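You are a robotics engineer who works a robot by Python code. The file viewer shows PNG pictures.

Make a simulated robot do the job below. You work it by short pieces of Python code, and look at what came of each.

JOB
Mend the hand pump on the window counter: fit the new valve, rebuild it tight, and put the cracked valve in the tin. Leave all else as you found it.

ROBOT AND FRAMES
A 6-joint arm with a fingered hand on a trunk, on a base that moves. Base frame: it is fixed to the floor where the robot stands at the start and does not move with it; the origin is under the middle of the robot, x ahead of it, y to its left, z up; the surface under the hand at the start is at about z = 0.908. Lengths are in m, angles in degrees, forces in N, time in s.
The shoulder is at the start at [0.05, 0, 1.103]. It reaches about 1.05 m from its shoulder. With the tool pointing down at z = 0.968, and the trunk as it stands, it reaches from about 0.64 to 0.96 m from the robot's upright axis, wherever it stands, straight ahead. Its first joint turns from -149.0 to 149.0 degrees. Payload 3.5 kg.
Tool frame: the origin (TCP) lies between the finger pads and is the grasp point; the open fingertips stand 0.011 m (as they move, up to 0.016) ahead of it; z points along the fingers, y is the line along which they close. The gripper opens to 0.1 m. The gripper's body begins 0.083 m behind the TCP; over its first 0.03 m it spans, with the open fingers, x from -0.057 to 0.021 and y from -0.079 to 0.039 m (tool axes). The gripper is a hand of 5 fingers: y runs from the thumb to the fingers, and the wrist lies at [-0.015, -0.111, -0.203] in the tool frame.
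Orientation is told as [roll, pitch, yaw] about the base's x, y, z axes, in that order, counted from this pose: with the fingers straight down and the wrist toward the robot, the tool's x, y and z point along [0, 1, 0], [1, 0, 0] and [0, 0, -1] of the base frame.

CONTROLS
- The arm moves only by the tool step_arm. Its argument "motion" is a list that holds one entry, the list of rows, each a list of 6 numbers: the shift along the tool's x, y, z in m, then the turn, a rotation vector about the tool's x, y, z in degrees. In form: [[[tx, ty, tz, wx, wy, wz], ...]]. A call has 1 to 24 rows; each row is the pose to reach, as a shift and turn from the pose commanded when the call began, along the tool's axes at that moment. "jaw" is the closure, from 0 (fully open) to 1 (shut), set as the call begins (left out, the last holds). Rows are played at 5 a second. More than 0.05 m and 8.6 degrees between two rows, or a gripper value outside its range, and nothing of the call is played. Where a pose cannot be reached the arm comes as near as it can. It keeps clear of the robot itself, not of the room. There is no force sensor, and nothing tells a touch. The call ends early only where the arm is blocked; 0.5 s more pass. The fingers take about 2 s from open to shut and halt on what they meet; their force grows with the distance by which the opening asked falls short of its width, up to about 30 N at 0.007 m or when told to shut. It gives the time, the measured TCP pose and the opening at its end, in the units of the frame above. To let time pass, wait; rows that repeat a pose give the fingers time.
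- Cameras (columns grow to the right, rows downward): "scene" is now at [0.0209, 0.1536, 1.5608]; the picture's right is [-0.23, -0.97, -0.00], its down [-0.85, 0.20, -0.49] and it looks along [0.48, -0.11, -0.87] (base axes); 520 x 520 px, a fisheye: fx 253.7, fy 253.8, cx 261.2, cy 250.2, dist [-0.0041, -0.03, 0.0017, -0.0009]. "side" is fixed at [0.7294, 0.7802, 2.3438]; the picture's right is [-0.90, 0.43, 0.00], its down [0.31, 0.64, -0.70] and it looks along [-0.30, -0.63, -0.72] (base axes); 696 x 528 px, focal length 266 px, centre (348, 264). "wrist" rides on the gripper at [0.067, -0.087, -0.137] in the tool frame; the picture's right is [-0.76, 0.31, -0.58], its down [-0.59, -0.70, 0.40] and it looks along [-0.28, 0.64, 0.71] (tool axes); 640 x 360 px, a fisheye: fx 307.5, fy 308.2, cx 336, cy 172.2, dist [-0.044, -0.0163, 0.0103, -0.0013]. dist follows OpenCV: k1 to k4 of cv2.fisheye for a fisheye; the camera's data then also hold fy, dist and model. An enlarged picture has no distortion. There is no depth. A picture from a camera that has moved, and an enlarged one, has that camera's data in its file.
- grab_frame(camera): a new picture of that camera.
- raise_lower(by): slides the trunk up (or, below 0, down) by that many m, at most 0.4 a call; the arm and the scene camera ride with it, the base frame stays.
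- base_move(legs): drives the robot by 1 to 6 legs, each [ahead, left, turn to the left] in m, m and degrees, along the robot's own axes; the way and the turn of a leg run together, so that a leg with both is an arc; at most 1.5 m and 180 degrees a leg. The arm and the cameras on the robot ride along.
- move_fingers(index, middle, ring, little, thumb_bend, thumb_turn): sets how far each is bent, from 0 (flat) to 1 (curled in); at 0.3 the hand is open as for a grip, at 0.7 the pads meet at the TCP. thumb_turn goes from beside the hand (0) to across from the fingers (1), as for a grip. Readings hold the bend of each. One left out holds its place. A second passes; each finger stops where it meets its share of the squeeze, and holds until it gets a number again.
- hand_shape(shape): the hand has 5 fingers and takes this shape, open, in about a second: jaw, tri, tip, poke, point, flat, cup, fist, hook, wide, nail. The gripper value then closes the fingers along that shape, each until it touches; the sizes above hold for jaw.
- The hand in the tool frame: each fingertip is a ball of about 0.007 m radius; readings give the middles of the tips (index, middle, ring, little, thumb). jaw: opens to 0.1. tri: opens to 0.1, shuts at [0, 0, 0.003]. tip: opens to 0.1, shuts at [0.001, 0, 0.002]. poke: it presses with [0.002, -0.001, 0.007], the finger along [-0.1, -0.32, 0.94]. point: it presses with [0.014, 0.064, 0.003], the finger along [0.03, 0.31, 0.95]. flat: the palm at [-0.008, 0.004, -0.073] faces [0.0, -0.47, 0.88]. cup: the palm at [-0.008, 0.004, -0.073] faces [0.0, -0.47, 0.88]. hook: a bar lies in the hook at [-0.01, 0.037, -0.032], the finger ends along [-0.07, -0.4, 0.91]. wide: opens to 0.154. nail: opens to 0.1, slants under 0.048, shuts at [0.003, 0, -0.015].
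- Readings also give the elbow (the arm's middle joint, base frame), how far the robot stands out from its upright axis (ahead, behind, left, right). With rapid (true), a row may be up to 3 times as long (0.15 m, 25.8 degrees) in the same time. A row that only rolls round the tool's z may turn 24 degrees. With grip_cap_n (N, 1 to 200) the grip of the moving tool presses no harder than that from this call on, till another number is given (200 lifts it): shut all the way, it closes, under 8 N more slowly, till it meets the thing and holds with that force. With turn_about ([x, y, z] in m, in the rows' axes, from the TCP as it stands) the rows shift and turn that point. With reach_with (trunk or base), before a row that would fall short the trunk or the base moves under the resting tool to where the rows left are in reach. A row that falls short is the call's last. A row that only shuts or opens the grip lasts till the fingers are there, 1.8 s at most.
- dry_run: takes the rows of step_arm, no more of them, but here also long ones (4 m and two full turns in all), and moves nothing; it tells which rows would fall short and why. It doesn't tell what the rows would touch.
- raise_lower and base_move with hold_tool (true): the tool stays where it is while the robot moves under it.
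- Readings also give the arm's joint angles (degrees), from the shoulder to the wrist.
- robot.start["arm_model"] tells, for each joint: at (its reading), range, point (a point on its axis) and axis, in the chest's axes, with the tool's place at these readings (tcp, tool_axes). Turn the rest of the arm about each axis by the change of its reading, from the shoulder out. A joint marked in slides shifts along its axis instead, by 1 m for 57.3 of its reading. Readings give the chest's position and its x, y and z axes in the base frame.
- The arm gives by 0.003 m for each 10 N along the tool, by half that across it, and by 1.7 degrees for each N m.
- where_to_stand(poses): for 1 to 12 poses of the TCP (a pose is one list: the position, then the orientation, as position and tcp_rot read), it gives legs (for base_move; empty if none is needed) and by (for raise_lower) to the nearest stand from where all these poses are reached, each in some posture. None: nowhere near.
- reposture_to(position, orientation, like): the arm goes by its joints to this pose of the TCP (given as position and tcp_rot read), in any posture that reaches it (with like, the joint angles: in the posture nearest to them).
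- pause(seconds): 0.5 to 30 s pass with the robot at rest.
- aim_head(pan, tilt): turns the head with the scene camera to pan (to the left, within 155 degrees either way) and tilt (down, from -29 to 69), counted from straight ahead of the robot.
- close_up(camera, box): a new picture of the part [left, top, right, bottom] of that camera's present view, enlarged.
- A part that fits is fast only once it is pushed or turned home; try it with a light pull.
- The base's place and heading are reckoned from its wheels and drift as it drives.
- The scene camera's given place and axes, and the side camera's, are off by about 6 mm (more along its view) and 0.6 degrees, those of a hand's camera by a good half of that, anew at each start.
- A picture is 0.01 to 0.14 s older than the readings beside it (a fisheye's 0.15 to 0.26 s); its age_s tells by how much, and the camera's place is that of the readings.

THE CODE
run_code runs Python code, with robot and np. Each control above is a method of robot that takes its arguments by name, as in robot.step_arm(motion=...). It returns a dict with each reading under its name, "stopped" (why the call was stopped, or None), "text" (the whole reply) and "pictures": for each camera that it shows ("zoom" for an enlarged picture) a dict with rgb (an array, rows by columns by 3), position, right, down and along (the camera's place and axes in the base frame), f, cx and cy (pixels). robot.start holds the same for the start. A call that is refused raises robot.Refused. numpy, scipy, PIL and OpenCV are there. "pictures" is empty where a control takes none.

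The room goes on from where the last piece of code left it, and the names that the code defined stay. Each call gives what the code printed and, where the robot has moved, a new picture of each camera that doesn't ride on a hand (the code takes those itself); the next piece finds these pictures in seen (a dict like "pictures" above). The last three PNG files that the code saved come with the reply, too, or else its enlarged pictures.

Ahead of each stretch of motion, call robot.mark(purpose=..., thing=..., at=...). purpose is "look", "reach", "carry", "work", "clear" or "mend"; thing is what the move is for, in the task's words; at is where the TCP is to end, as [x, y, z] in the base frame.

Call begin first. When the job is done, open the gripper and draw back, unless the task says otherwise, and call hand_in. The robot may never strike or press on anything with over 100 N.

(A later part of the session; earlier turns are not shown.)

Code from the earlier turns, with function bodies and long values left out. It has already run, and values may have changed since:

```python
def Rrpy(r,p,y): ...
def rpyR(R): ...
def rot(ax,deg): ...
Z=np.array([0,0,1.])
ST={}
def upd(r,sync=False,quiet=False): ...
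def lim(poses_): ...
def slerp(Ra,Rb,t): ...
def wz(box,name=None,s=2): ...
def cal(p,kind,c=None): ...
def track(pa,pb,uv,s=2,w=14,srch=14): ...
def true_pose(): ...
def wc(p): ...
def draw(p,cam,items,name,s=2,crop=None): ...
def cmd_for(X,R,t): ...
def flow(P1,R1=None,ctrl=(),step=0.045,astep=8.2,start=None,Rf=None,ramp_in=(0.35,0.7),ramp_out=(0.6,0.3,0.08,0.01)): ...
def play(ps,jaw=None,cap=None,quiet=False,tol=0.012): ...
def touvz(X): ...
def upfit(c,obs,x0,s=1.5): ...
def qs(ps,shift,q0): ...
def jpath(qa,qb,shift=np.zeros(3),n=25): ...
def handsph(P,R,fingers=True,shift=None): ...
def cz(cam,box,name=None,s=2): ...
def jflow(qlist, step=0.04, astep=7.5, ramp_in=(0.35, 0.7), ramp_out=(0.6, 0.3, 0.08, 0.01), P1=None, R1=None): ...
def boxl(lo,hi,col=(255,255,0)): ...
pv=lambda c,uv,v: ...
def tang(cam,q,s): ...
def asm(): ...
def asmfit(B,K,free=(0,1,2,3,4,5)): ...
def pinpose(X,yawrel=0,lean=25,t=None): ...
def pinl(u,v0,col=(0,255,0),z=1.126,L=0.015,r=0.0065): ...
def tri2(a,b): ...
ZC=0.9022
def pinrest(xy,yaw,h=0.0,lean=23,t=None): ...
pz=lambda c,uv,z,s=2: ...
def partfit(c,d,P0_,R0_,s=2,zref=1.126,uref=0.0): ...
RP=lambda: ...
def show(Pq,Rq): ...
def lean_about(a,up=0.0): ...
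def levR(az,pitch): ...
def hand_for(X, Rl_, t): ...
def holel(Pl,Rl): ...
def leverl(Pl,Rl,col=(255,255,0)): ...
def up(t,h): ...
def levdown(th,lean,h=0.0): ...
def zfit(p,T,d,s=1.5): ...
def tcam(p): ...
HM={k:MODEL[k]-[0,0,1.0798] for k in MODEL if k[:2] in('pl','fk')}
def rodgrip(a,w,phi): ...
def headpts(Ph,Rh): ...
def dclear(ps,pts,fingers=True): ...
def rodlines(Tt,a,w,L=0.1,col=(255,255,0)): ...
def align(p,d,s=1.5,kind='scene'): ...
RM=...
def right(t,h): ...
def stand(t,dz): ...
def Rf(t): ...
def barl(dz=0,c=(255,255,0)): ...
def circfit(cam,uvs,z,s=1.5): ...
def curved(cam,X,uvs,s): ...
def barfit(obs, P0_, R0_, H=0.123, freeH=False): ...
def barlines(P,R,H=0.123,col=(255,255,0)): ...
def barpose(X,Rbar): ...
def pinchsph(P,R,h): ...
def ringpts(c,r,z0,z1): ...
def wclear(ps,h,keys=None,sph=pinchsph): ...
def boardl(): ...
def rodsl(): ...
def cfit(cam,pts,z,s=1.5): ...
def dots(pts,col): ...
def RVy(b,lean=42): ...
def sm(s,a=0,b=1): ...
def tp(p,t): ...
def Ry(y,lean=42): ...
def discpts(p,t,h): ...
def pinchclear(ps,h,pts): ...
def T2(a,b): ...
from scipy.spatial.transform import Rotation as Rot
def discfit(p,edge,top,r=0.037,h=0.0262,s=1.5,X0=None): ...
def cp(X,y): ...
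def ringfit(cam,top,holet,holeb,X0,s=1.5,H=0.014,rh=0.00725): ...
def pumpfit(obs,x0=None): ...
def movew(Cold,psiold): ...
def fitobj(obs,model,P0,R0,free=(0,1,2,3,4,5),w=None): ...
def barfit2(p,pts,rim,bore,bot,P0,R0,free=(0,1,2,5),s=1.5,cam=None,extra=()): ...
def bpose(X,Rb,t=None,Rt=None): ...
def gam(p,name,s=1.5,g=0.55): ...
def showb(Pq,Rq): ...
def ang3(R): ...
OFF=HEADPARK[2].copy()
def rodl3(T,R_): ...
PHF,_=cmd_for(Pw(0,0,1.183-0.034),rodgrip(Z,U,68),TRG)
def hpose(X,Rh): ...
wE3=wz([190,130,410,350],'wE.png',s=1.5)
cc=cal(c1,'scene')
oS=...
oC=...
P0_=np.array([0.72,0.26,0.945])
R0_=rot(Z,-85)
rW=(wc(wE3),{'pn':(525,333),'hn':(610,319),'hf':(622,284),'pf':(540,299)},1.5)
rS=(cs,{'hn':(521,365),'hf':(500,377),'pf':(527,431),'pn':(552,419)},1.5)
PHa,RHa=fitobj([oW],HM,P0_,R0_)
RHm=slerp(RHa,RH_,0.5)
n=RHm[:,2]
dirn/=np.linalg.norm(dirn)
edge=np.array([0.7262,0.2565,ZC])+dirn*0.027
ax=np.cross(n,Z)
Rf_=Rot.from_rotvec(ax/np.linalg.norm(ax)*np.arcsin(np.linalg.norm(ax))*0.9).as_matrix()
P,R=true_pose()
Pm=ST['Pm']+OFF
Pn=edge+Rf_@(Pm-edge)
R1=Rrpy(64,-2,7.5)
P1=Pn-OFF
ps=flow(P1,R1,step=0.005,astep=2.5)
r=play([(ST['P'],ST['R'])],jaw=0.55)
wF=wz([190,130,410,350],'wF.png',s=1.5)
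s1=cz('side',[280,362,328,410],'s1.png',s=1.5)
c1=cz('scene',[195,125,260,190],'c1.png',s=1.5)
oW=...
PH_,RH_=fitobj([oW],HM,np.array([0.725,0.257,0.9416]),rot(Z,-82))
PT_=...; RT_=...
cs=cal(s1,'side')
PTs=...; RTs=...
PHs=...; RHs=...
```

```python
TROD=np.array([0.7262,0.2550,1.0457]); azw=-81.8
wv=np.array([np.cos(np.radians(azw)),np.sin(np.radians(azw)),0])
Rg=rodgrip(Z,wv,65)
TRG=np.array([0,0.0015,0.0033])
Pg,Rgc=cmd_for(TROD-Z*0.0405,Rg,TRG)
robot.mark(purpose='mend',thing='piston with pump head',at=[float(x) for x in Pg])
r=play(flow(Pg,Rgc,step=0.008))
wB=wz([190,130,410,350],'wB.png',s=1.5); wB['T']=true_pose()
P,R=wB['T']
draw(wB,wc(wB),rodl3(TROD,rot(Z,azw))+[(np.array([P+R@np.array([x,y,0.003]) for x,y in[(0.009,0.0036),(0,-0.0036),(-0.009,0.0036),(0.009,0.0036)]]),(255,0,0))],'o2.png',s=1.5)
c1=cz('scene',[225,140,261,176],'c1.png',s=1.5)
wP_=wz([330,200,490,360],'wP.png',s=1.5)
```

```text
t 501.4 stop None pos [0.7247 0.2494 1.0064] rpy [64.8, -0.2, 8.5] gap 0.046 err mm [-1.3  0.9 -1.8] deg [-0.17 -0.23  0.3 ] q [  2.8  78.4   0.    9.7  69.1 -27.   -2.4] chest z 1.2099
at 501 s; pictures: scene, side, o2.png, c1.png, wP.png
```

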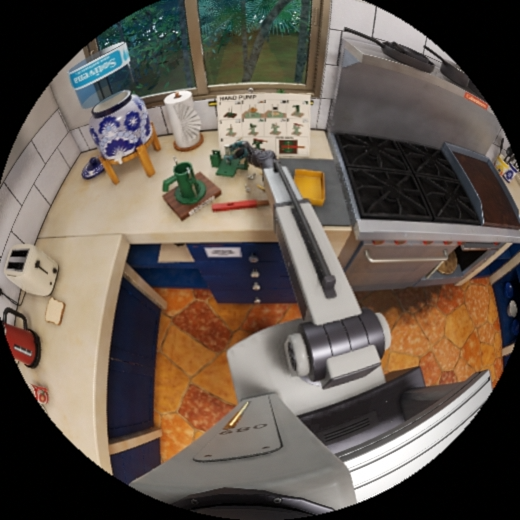

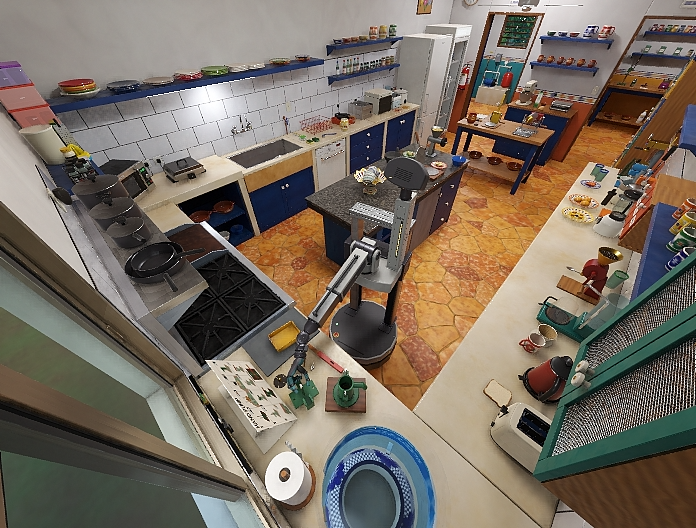

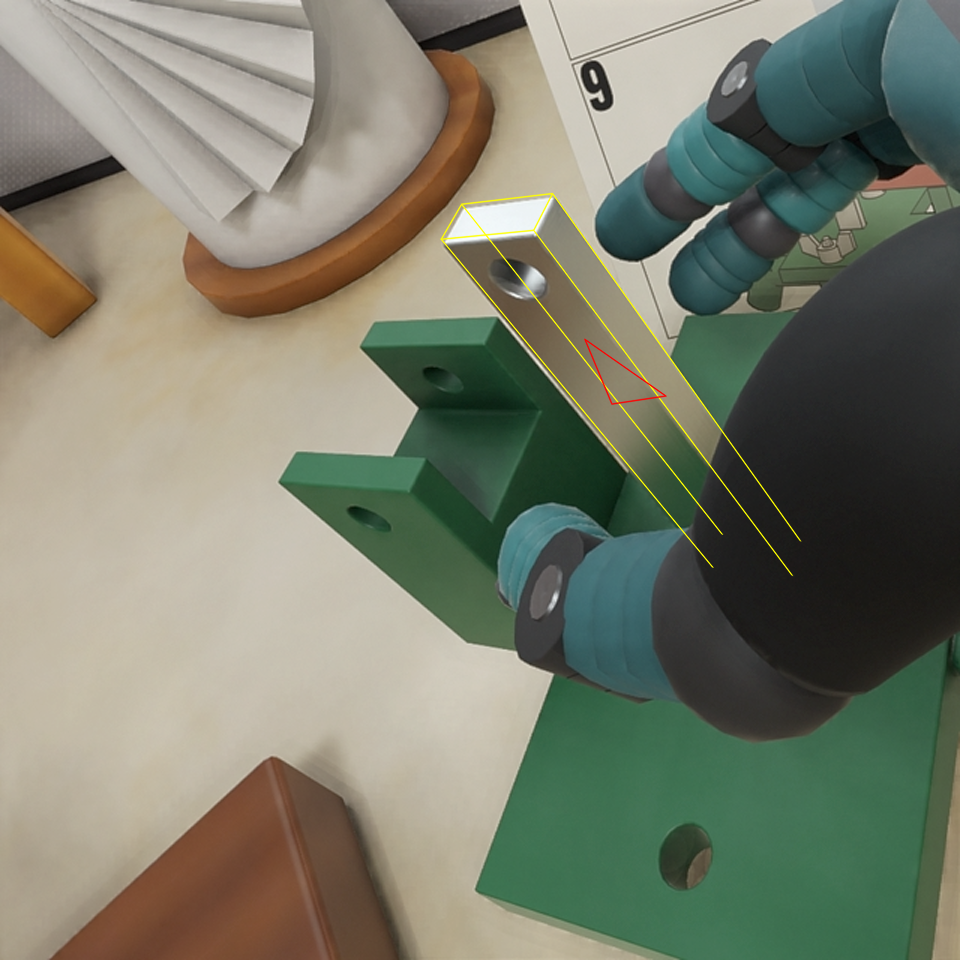

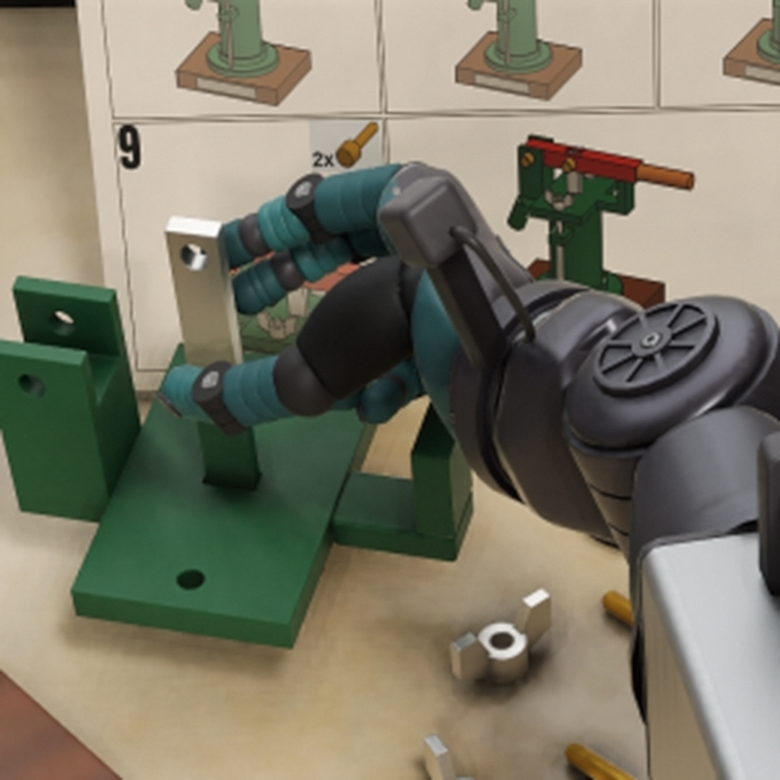

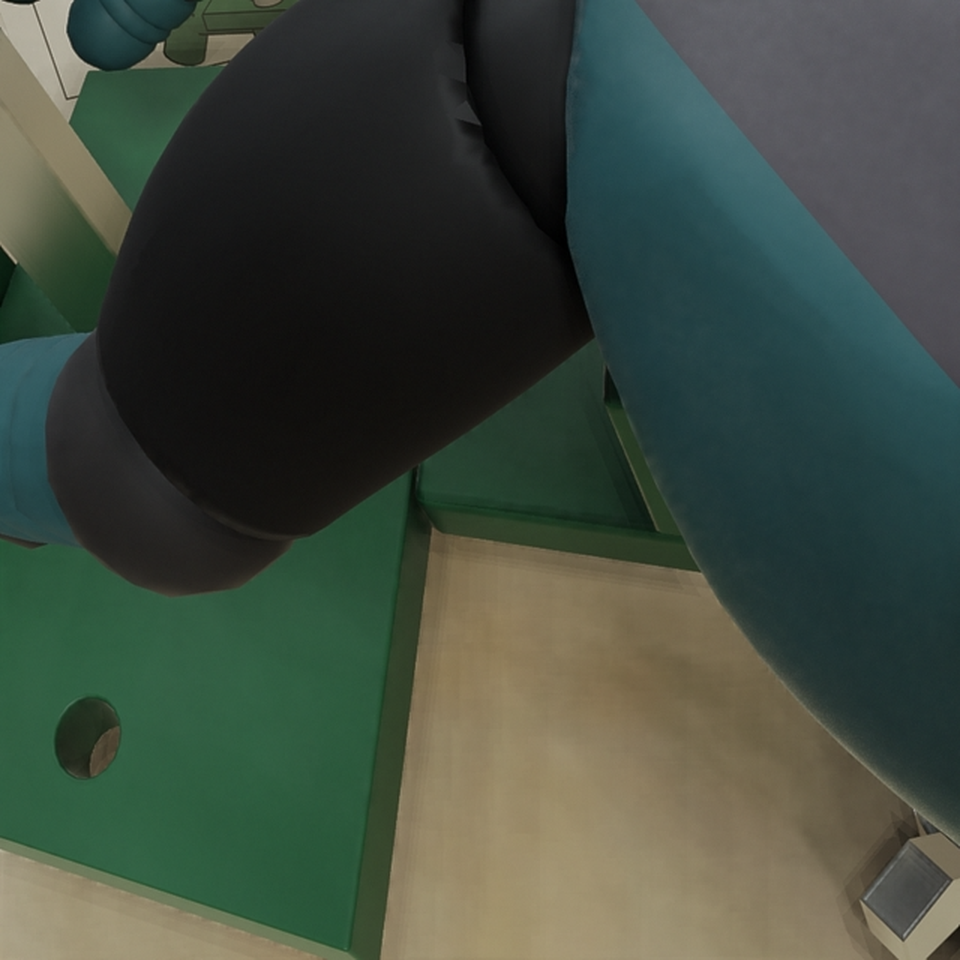

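```python
r=play([(ST['P'],ST['R'])],jaw=1.0,cap=200)
print(r['bend'],r['fingertips'])
r=robot.pause(seconds=1.6); upd(r)
print(r['bend'],r['fingertips'])
wC=wz([190,130,410,350],'wC.png',s=1.5); wC['T']=true_pose()
r=play(flow(ST['P']+Z*0.012,ST['R'],step=0.003))
print(r['bend'],r['fingertips'])
wD=wz([190,130,410,350],'wD.png',s=1.5); wD['T']=true_pose()
c1=cz('scene',[205,130,261,186],'c1.png',s=1.5)
```

```text
t 504.9 stop None pos [0.7252 0.2499 1.009 ] rpy [64.9, -0.1, 8.5] gap 0.0026 err mm [-0.8  1.4  0.8] deg [-0.08 -0.11  0.3 ] q [  2.7  78.5   0.    9.7  69.  -27.   -2.2] chest z 1.21
[0.68, 0.68, 1.0, 1.0, 0.7, 1.0] [[0.0065, 0.0103, 0.003], [-0.0099, 0.0104, 0.004], [-0.0231, -0.0188, -0.053], [-0.0316, -0.0166, -0.0617], [0.0003, -0.0054, 0.0021]]
t 506.5 stop None pos [0.725  0.2493 1.006 ] rpy [64.8, -0.1, 8.5] gap 0.0002 err mm [-1.   0.8 -2.2] deg [-0.18 -0.13  0.3 ] q [  2.8  78.4   0.    9.7  68.8 -27.   -2. ] chest z 1.2094
[0.67, 0.69, 1.0, 1.0, 0.69, 1.0] [[0.0146, 0.0079, 0.0024], [-0.0082, 0.0096, 0.0037], [-0.0232, -0.0201, -0.0552], [-0.0322, -0.0177, -0.0628], [0.0014, -0.0078, 0.0013]]
t 508.4 stop None pos [0.7248 0.2504 1.0171] rpy [64.7, -0.1, 8.6] gap 0.0002 err mm [-1.2  1.9 -3.1] deg [-0.28 -0.14  0.4 ] q [  2.7  79.4   0.    9.6  66.9 -27.3   0.1] chest z 1.2094
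[0.69, 0.68, 1.0, 1.0, 0.7, 1.0] [[0.0129, 0.0065, 0.0014], [-0.0082, 0.0096, 0.0037], [-0.0232, -0.0201, -0.0552], [-0.0322, -0.0177, -0.0628], [-0.0019, -0.0082, 0.0032]]
at 508 s; pictures: scene, side, wC.png, wD.png, c1.png
```

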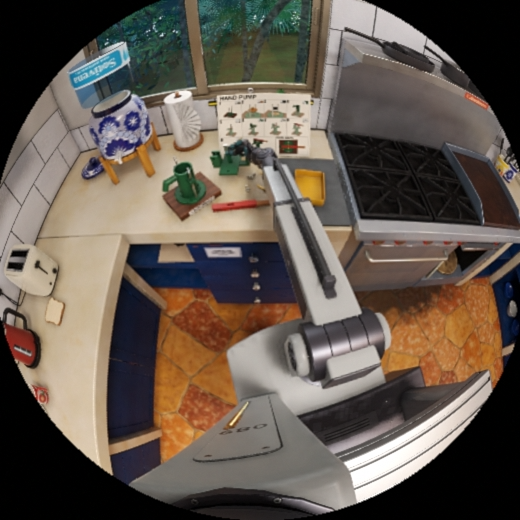

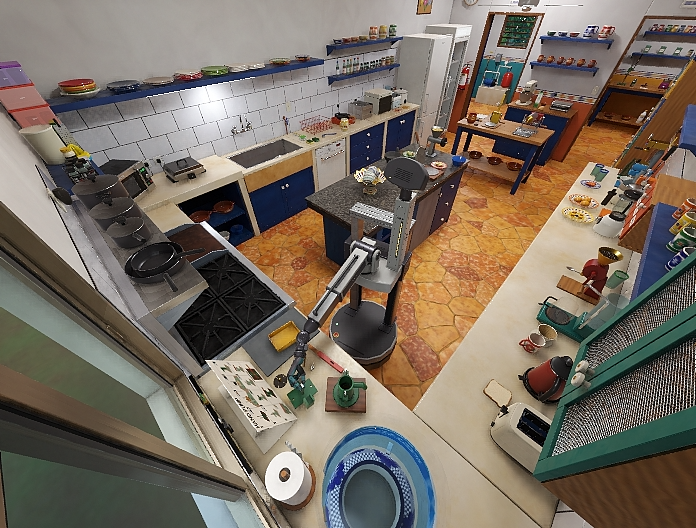

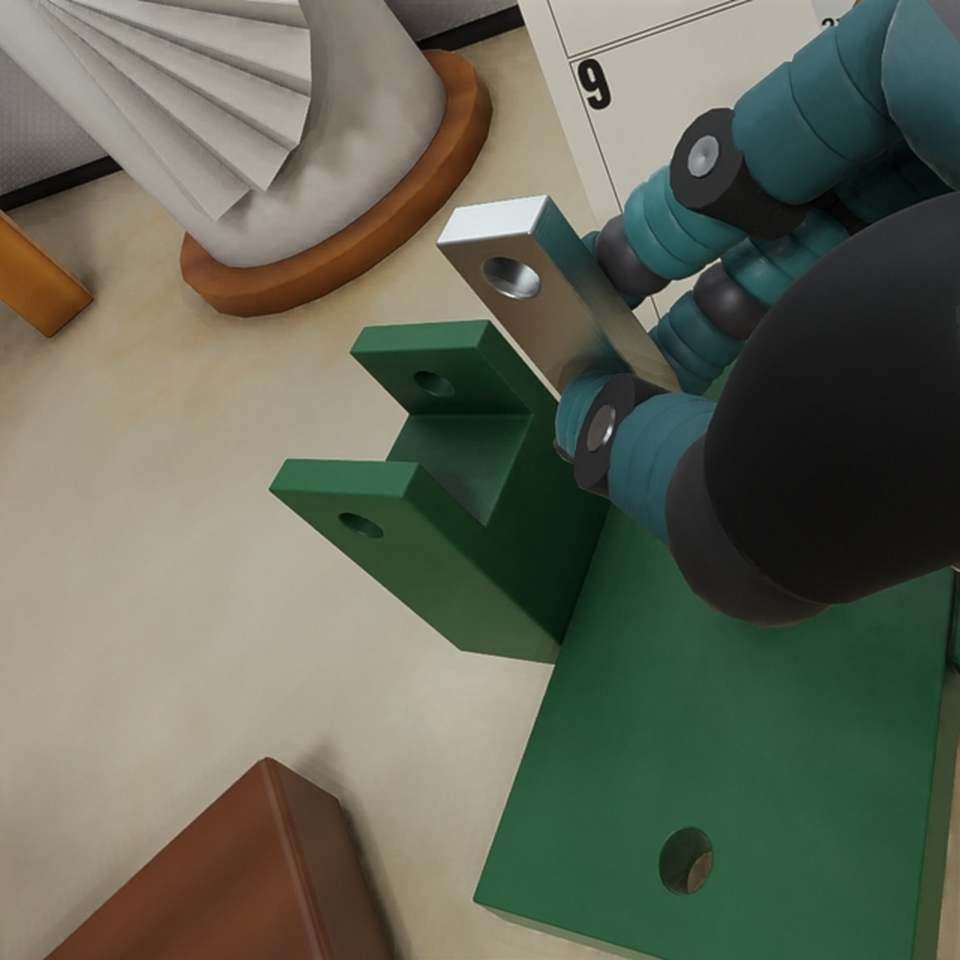

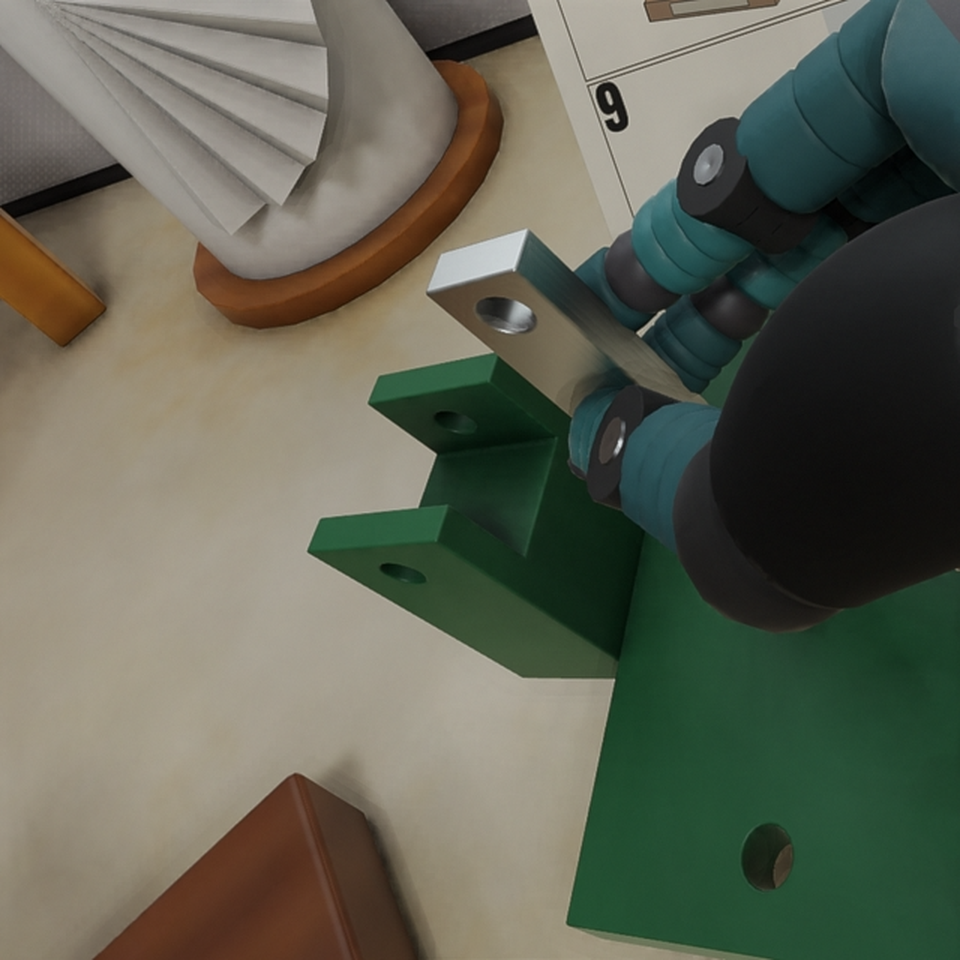

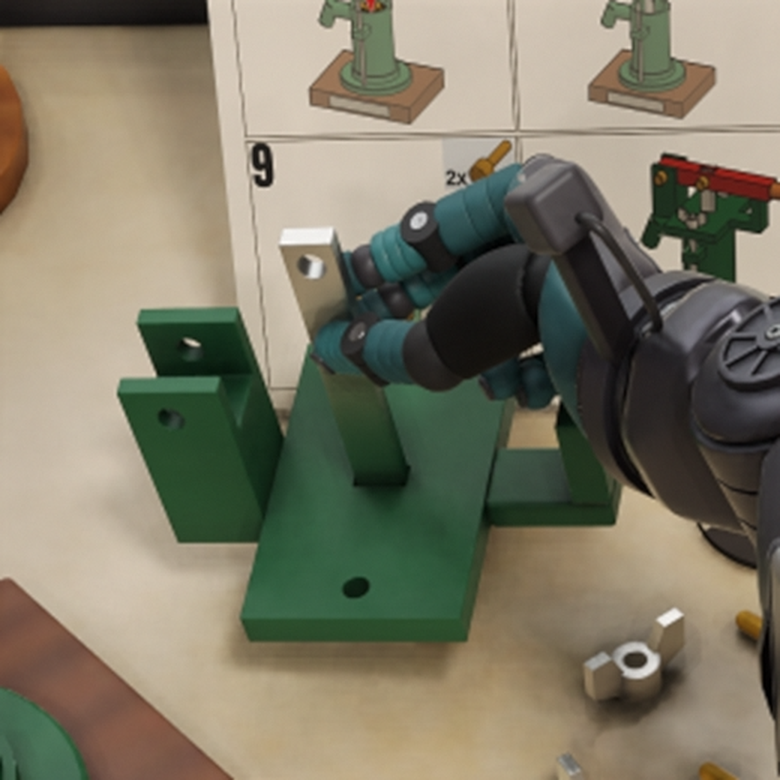

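```python
def unitfit(p,dH,dR,P0,R0,extra=(),tips=True):
    PH_,RH_=fitobj([(wc(p),dH,1.5)]+list(extra),HM,P0,R0)
    PT_,RT_=fitobj([(wc(p),dR,1.5)],RM,PH_+RH_[:,2]*0.1035,RH_,free=(0,1,2))
    print('head',PH_,ang3(RH_),'cup bottom',np.round(PH_-RH_[:,2]*0.0394,4),'rod top',PT_,np.round(RH_.T@(PT_-PH_),4))
    P,R=p['T']
    for i in (0,1,4): print('  tip',i,np.round(RH_.T@(P+R@np.array(p['tips'][i])-PT_)*1000,1))
    return PH_,RH_,PT_
a=unitfit(wC,{'fk_pn':(269,490),'fk_pni':(287,459),'fk_hn':(403,497),'fk_hni':(419,462),'fk_pfi':(350,352),'fk_pf':(362,327),'fk_hf':(490,320),'fk_hfi':(477,347),'pl_pn':(473,900),'hole_n':(686,861)},{'pn':(436,245),'hn':(531,233),'hf':(548,194),'pf':(456,208),'holen':(511,278)},np.array([0.725,0.256,0.942]),rot(Z,-82))
b=unitfit(wD,{'fk_pn':(307,550),'fk_pni':(321,519),'fk_hn':(436,541),'fk_hni':(449,505),'fk_pfi':(368,403),'fk_pf':(378,377),'fk_hf':(498,354),'fk_hfi':(489,382),'pl_pn':(566,922),'hole_n':(768,857)},{'pn':(426,291),'hn':(516,269),'hf':(528,229),'pf':(441,253),'holen':(506,315)},np.array([0.725,0.256,0.952]),rot(Z,-82))
```

```text
rms 0.94 max 1.6
rms 1.39 max 2.6
head [0.7241 0.2555 0.9428] (np.float64(-80.68), array([ 0.05, -0.93])) cup bottom [0.724  0.2562 0.9034] rod top [0.7256 0.2555 1.0456] [-0.0014  0.0017  0.1028]
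  tip 0 [ -4.2   7.  -26.9]
  tip 1 [  4.7   8.5 -47.9]
  tip 4 [  2.3  -8.9 -38.3]
rms 1.03 max 2.2
rms 0.69 max 1.5
head [0.7297 0.2495 0.9516] (np.float64(-76.78), array([-5.84,  3.94])) cup bottom [0.7337 0.2468 0.9125] rod top [0.7205 0.2576 1.0541] [-0.0007  0.0016  0.1032]
  tip 0 [ -1.7   8.1 -25.1]
  tip 1 [  3.6   8.9 -45.9]
  tip 4 [  0.4  -8.1 -38.2]
at 508 s; pictures: none, as the robot has not moved
```

```python
P,R=wD['T']; PH_,RH_,PT_=b
tH=R.T@(PH_-P); RHt=R.T@RH_
Pgrip=P+R@TRG
Rh1=slerp(RH_,rot(Z,-72),0.7)
R1=Rh1@RHt.T
P1,R1=cmd_for(Pgrip+np.array([-0.002,0.002,0.055]),R1,TRG)
print(rpyR(R1))
robot.mark(purpose='carry',thing='piston with pump head',at=[float(x) for x in PHF])
ps=flow(P1,R1,step=0.009,astep=2,ramp_in=(0.2,0.45,0.75))
r=play(ps)
print(r['bend'],r['fingertips'])
wE3=wz([190,130,410,350],'wE.png',s=1.5); wE3['T']=true_pose()
c1=cz('scene',[195,115,260,180],'c1.png',s=1.5)
```

```text
[68.0833  3.5892 11.5239]
t 510.8 stop None pos [0.7251 0.2534 1.0738] rpy [67.9, 3.5, 11.6] gap 0.0002 err mm [ 0.9  3.  -1.4] deg [-0.16 -0.12  0.09] q [  3.8  84.2   0.    9.7  63.3 -34.6   8.5] chest z 1.2094
[0.69, 0.68, 1.0, 1.0, 0.7, 1.0] [[0.0111, 0.008, 0.0024], [-0.0104, 0.0093, 0.0041], [-0.0232, -0.0201, -0.0552], [-0.0322, -0.0177, -0.0628], [-0.0015, -0.0083, 0.0017]]
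at 511 s; pictures: scene, side, wE.png, c1.png
```

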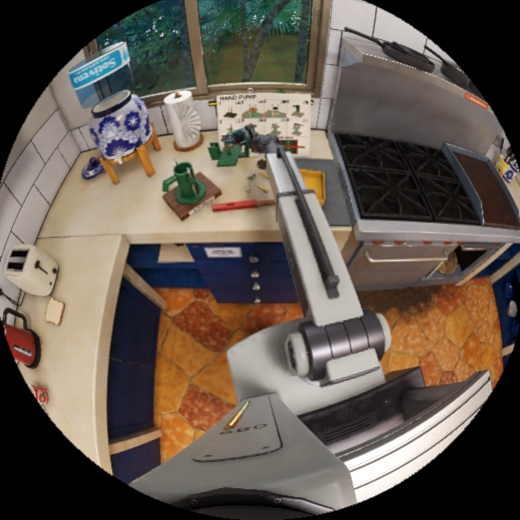

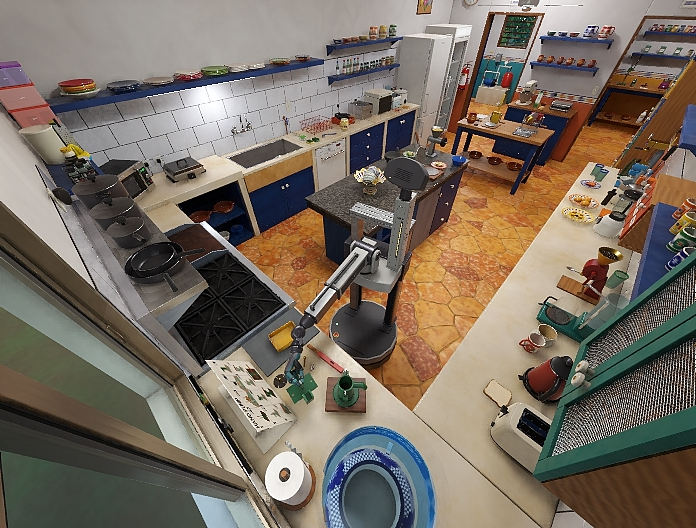

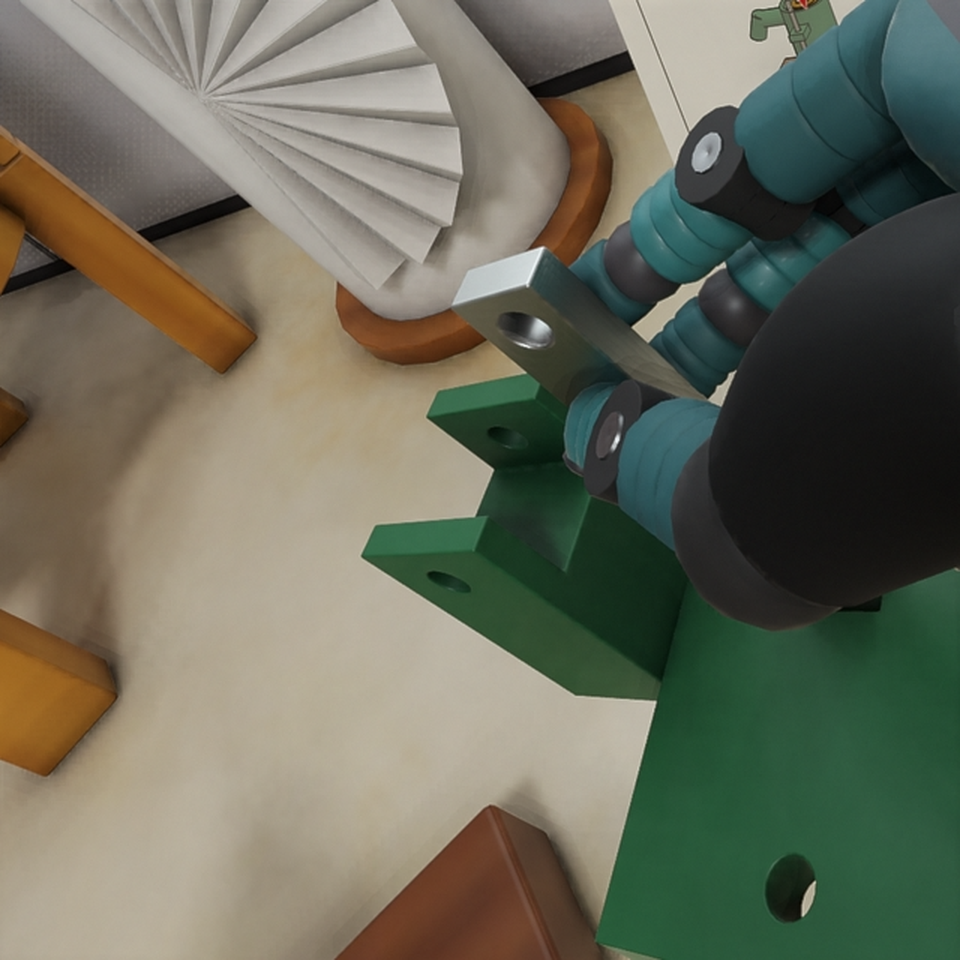

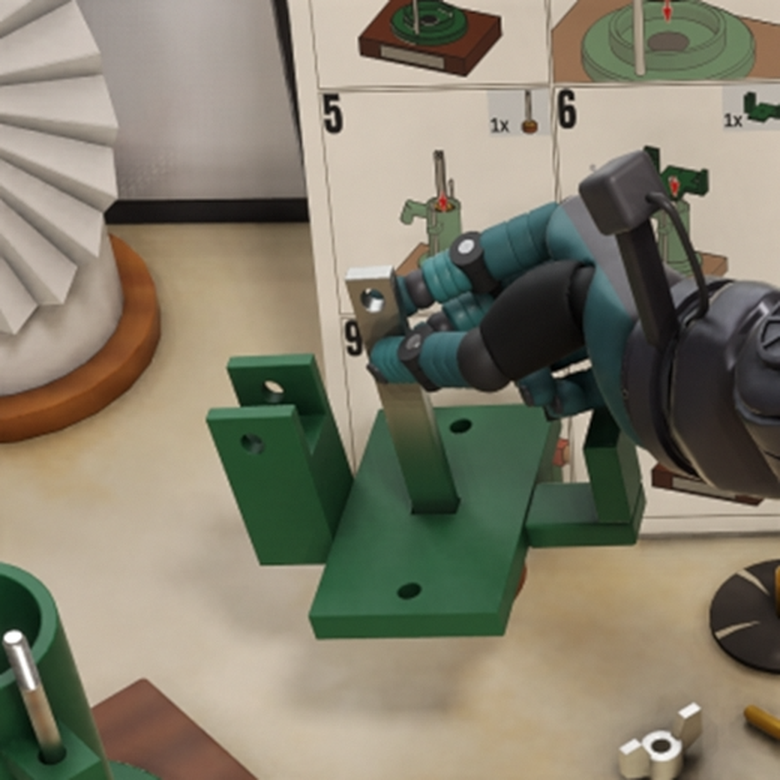

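```python
P,R=wE3['T']
c_=unitfit(wE3,{'fk_pn':(361,555),'fk_pni':(375,526),'fk_hn':(476,552),'fk_hni':(489,517),'fk_pfi':(426,416),'fk_pf':(437,391),'fk_hf':(540,374),'pl_pn':(597,941),'hole_n':(791,888)},{'pn':(451,307),'hn':(529,286),'hf':(544,246),'pf':(467,270),'holen':(525,330)},P+R@tH,R@RHt)
PH_,RH_,PT_=c_
print('tilt in head frame (u,v)',np.degrees(RH_.T@Z)[:2])
for X in [(0.076,0,0.035),(0.089,0,0.035)]: print(np.round(R.T@(PH_+RH_@np.array(X)-P)*1000,1))
```

```text
rms 1.5 max 5.4
rms 1.15 max 2.1
head [0.7218 0.2471 0.9997] (np.float64(-76.88), array([-0.23,  6.65])) cup bottom [0.7219 0.2426 0.9606] rod top [0.7228 0.2608 1.1026] [-0.0013  0.0018  0.1037]
  tip 0 [ -1.4   8.2 -20. ]
  tip 1 [  2.7   8.5 -41.2]
  tip 4 [  2.3  -8.7 -31.2]
tilt in head frame (u,v) [ 6.5264 -1.2741]
[-57.3   1.7 -60.5]
[-60.8   1.9 -73. ]
at 511 s; pictures: none, as the robot has not moved
```

```python
tH=R.T@(PH_-P); RHt=R.T@RH_
ps=flow(ST['P']+np.array([-0.01,0.003,0.06]),ST['R'],step=0.013,ramp_in=(0.2,0.45,0.75),ramp_out=(0.7,0.4,0.15,0.02))
r=play(ps)
print(r['bend'],r['fingertips'])
wG=wz([190,130,410,350],'wG.png',s=1.5); wG['T']=true_pose()
for uv in [(361,555),(476,552),(597,941),(791,888),(451,307),(529,286),(525,330)]:
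    print(uv,track(wE3,wG,uv,s=1.5))
```

```text
t 512.9 stop None pos [0.7151 0.2564 1.1334] rpy [68.0, 3.7, 11.7] gap 0.0006 err mm [ 0.9  3.  -1.8] deg [-0.1   0.09  0.18] q [  3.1  89.5   0.    9.1  56.5 -36.7  17.1] chest z 1.2094
[0.68, 0.7, 1.0, 1.0, 0.7, 1.0] [[0.0079, 0.0096, 0.0035], [-0.0088, 0.0075, 0.0026], [-0.0232, -0.0201, -0.0552], [-0.0322, -0.0177, -0.0628], [0.0047, -0.0078, 0.0029]]
(361, 555) [  7.4562 -21.    ]
(476, 552) [ 10.6234 -21.    ]
(597, 941) [21.  0.]
(791, 888) [-14.2878 -21.    ]
(451, 307) [-21.  21.]
(529, 286) [15.8109  4.16  ]
(525, 330) [16.5397  2.5755]
at 513 s; pictures: scene, side, wG.png
```

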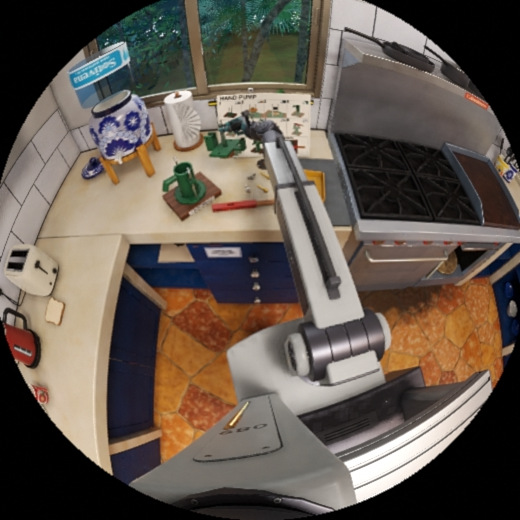

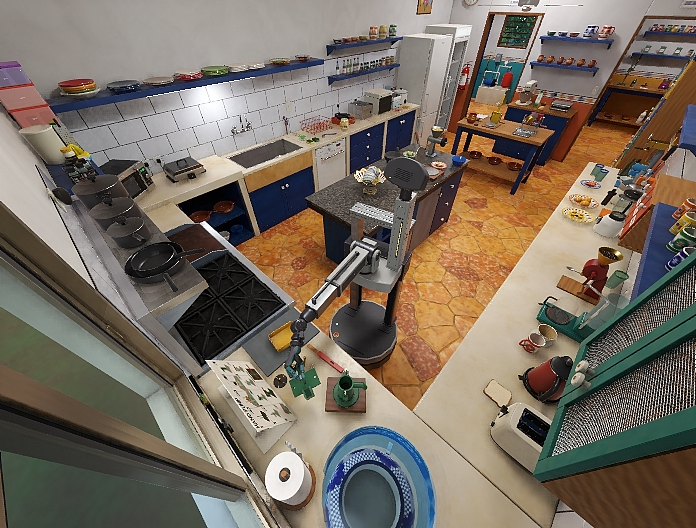

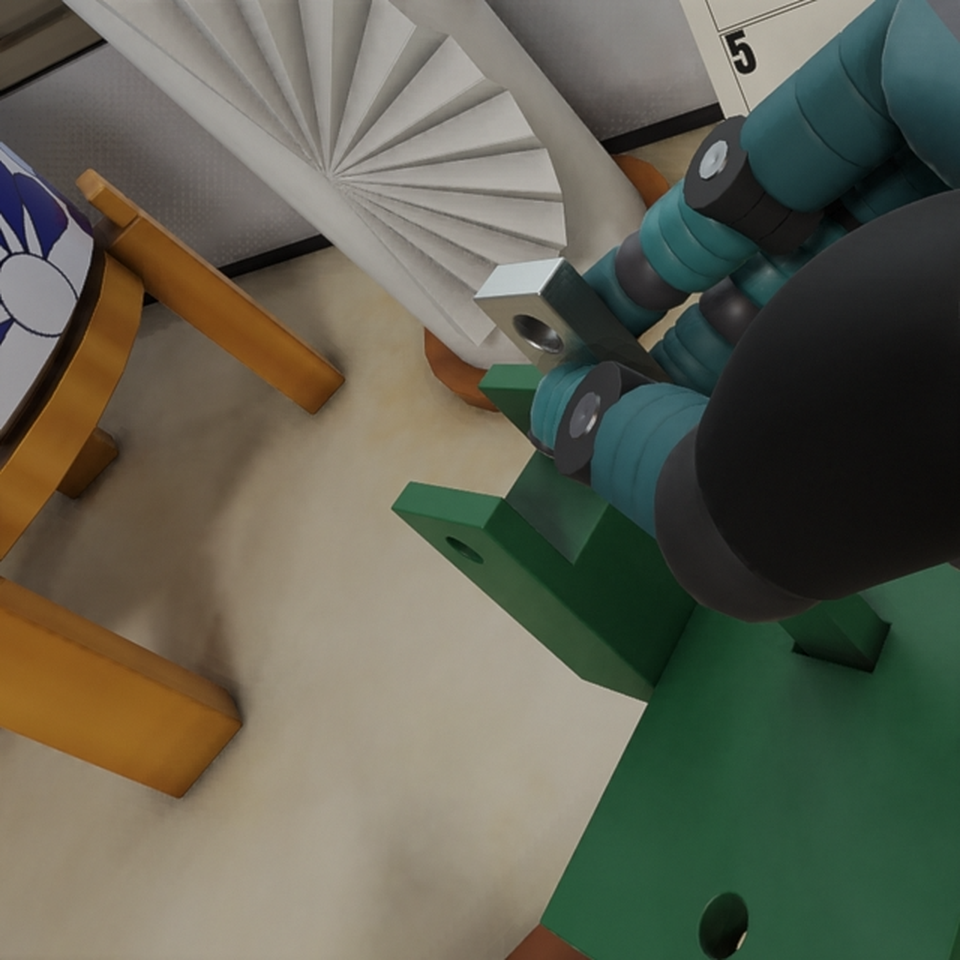

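```python
P,R=wG['T']
d_=unitfit(wG,{'fk_pn':(390,508),'fk_pni':(409,482),'fk_hn':(485,529),'fk_hni':(505,498),'fk_pfi':(479,388),'fk_pf':(494,365),'pl_pn':(541,922),'hole_n':(724,925)},{'pn':(474,298),'hn':(541,293),'hf':(561,257),'pf':(497,266),'holen':(538,333)},P+R@tH,R@RHt)
print('tilt in head frame (u,v)',np.degrees(d_[1].T@Z)[:2])
s1=cz('side',[280,358,328,406],'s1.png',s=1.5)
c1=cz('scene',[190,105,255,170],'c1.png',s=1.5)
```

```text
rms 0.96 max 2.1
rms 1.54 max 3.2
head [0.7031 0.2482 1.0561] (np.float64(-87.86), array([6.38, 8.3 ])) cup bottom [0.6987 0.2425 1.0173] rod top [0.717  0.2681 1.1558] [-0.005   0.0027  0.1025]
  tip 0 [  1.    6.7 -16.5]
  tip 1 [  6.3   6.8 -32.5]
  tip 4 [  5.3  -9.9 -20.8]
tilt in head frame (u,v) [ 8.1096 -6.6136]
at 513 s; pictures: s1.png, c1.png
```

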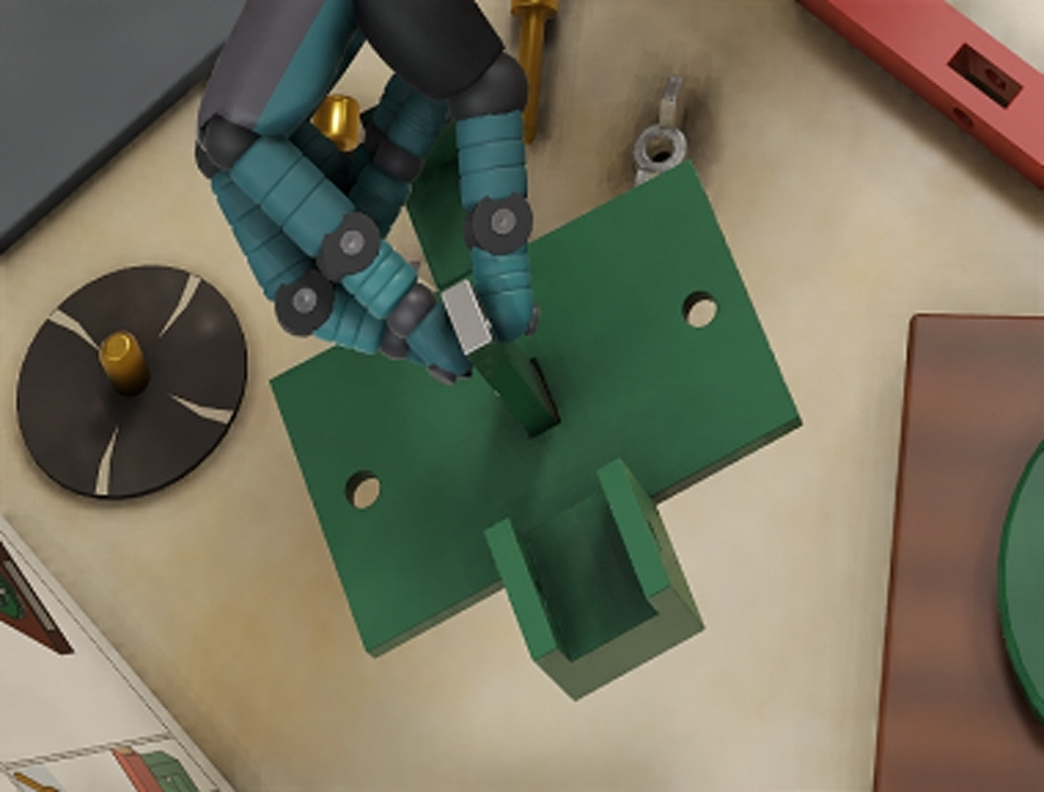

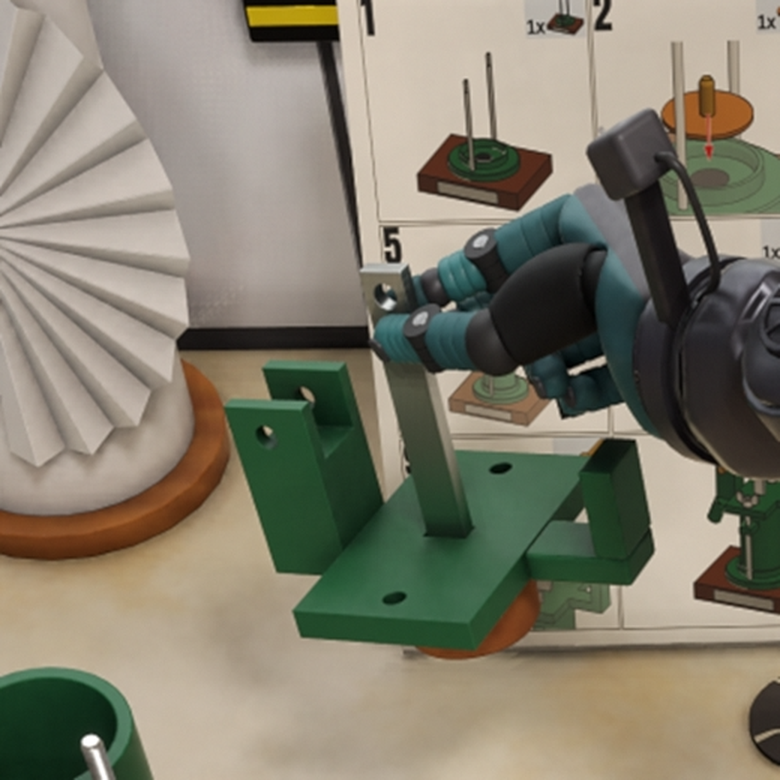

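```python
cs=cal(s1,'side'); cc=cal(c1,'scene')
oS=(cs,{'pl_hn':(693,162),'pl_hf':(270,381),'pl_pf':(371,652),'pl_pn':(799,418),'hole_n':(700,309),'hole_f':(363,489),'fk_hn':(621,458),'fk_hf':(485,531),'fk_pf':(531,661),'fk_pn':(671,586)},1.5)
oC=(cc,{'pl_pn':(293,609),'pl_hn':(469,623),'hole_n':(394,598),'hole_f':(501,468),'fk_pn':(225,407),'fk_hn':(307,410),'fk_pf':(267,362),'fk_hf':(345,363),'plb_hn':(472,650)},1.5)
PHb,RHb=fitobj([oS,oC],HM,d_[0],d_[1]); print(PHb,ang3(RHb))
PHm=(PHb+d_[0])/2; n=slerp(RHb,d_[1],0.5)[:,2]
cup=PHm-n*0.0394; low=cup[2]-0.029*np.hypot(n[0],n[1]); print(cup,low,low-ZC)
dz=low-ZC
Pst=ST['P'].copy()
dxy=np.array([0.715,0.260,0])-cup*[1,1,0]
zs=[0.008,0.026,0.048,0.070,0.088,dz-0.012,dz-0.006,dz-0.001,dz+0.002]
ps=[(Pst+dxy*min(1,z/0.088)-Z*z,ST['R']) for z in zs]
P1=ps[-1][0]
ps+=[(P1,ST['R'])]
robot.mark(purpose='mend',thing='piston with pump head',at=[float(x) for x in P1])
r=play(ps)
print(r['bend'],r['fingertips'])
wH=wz([190,130,410,350],'wH.png',s=1.5); wH['T']=true_pose()
s1=cz('side',[280,362,328,410],'s1.png',s=1.5)
c1=cz('scene',[195,125,260,190],'c1.png',s=1.5)
```

```text
rms 4.77 max 12.4
[0.7059 0.2498 1.0569] (np.float64(-87.49), array([6.11, 8.9 ]))
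[0.7002 0.2431 1.0177] 1.012359473688487 0.11015947368848711
t 515.5 stop None pos [0.7293 0.2692 1.0304] rpy [68.4, 3.6, 11.6] gap 0.0006 err mm [ 0.3 -1.1  7.4] deg [0.31 0.07 0.06] q [  2.8  80.3   0.   10.9  68.8 -32.    2.7] chest z 1.2097
[0.69, 0.66, 1.0, 1.0, 0.7, 1.0] [[0.0087, 0.009, 0.0029], [-0.0069, 0.0109, 0.0037], [-0.0232, -0.0201, -0.0552], [-0.0322, -0.0177, -0.0628], [0.0002, -0.0059, 0.0019]]
at 516 s; pictures: scene, side, wH.png, s1.png, c1.png
```

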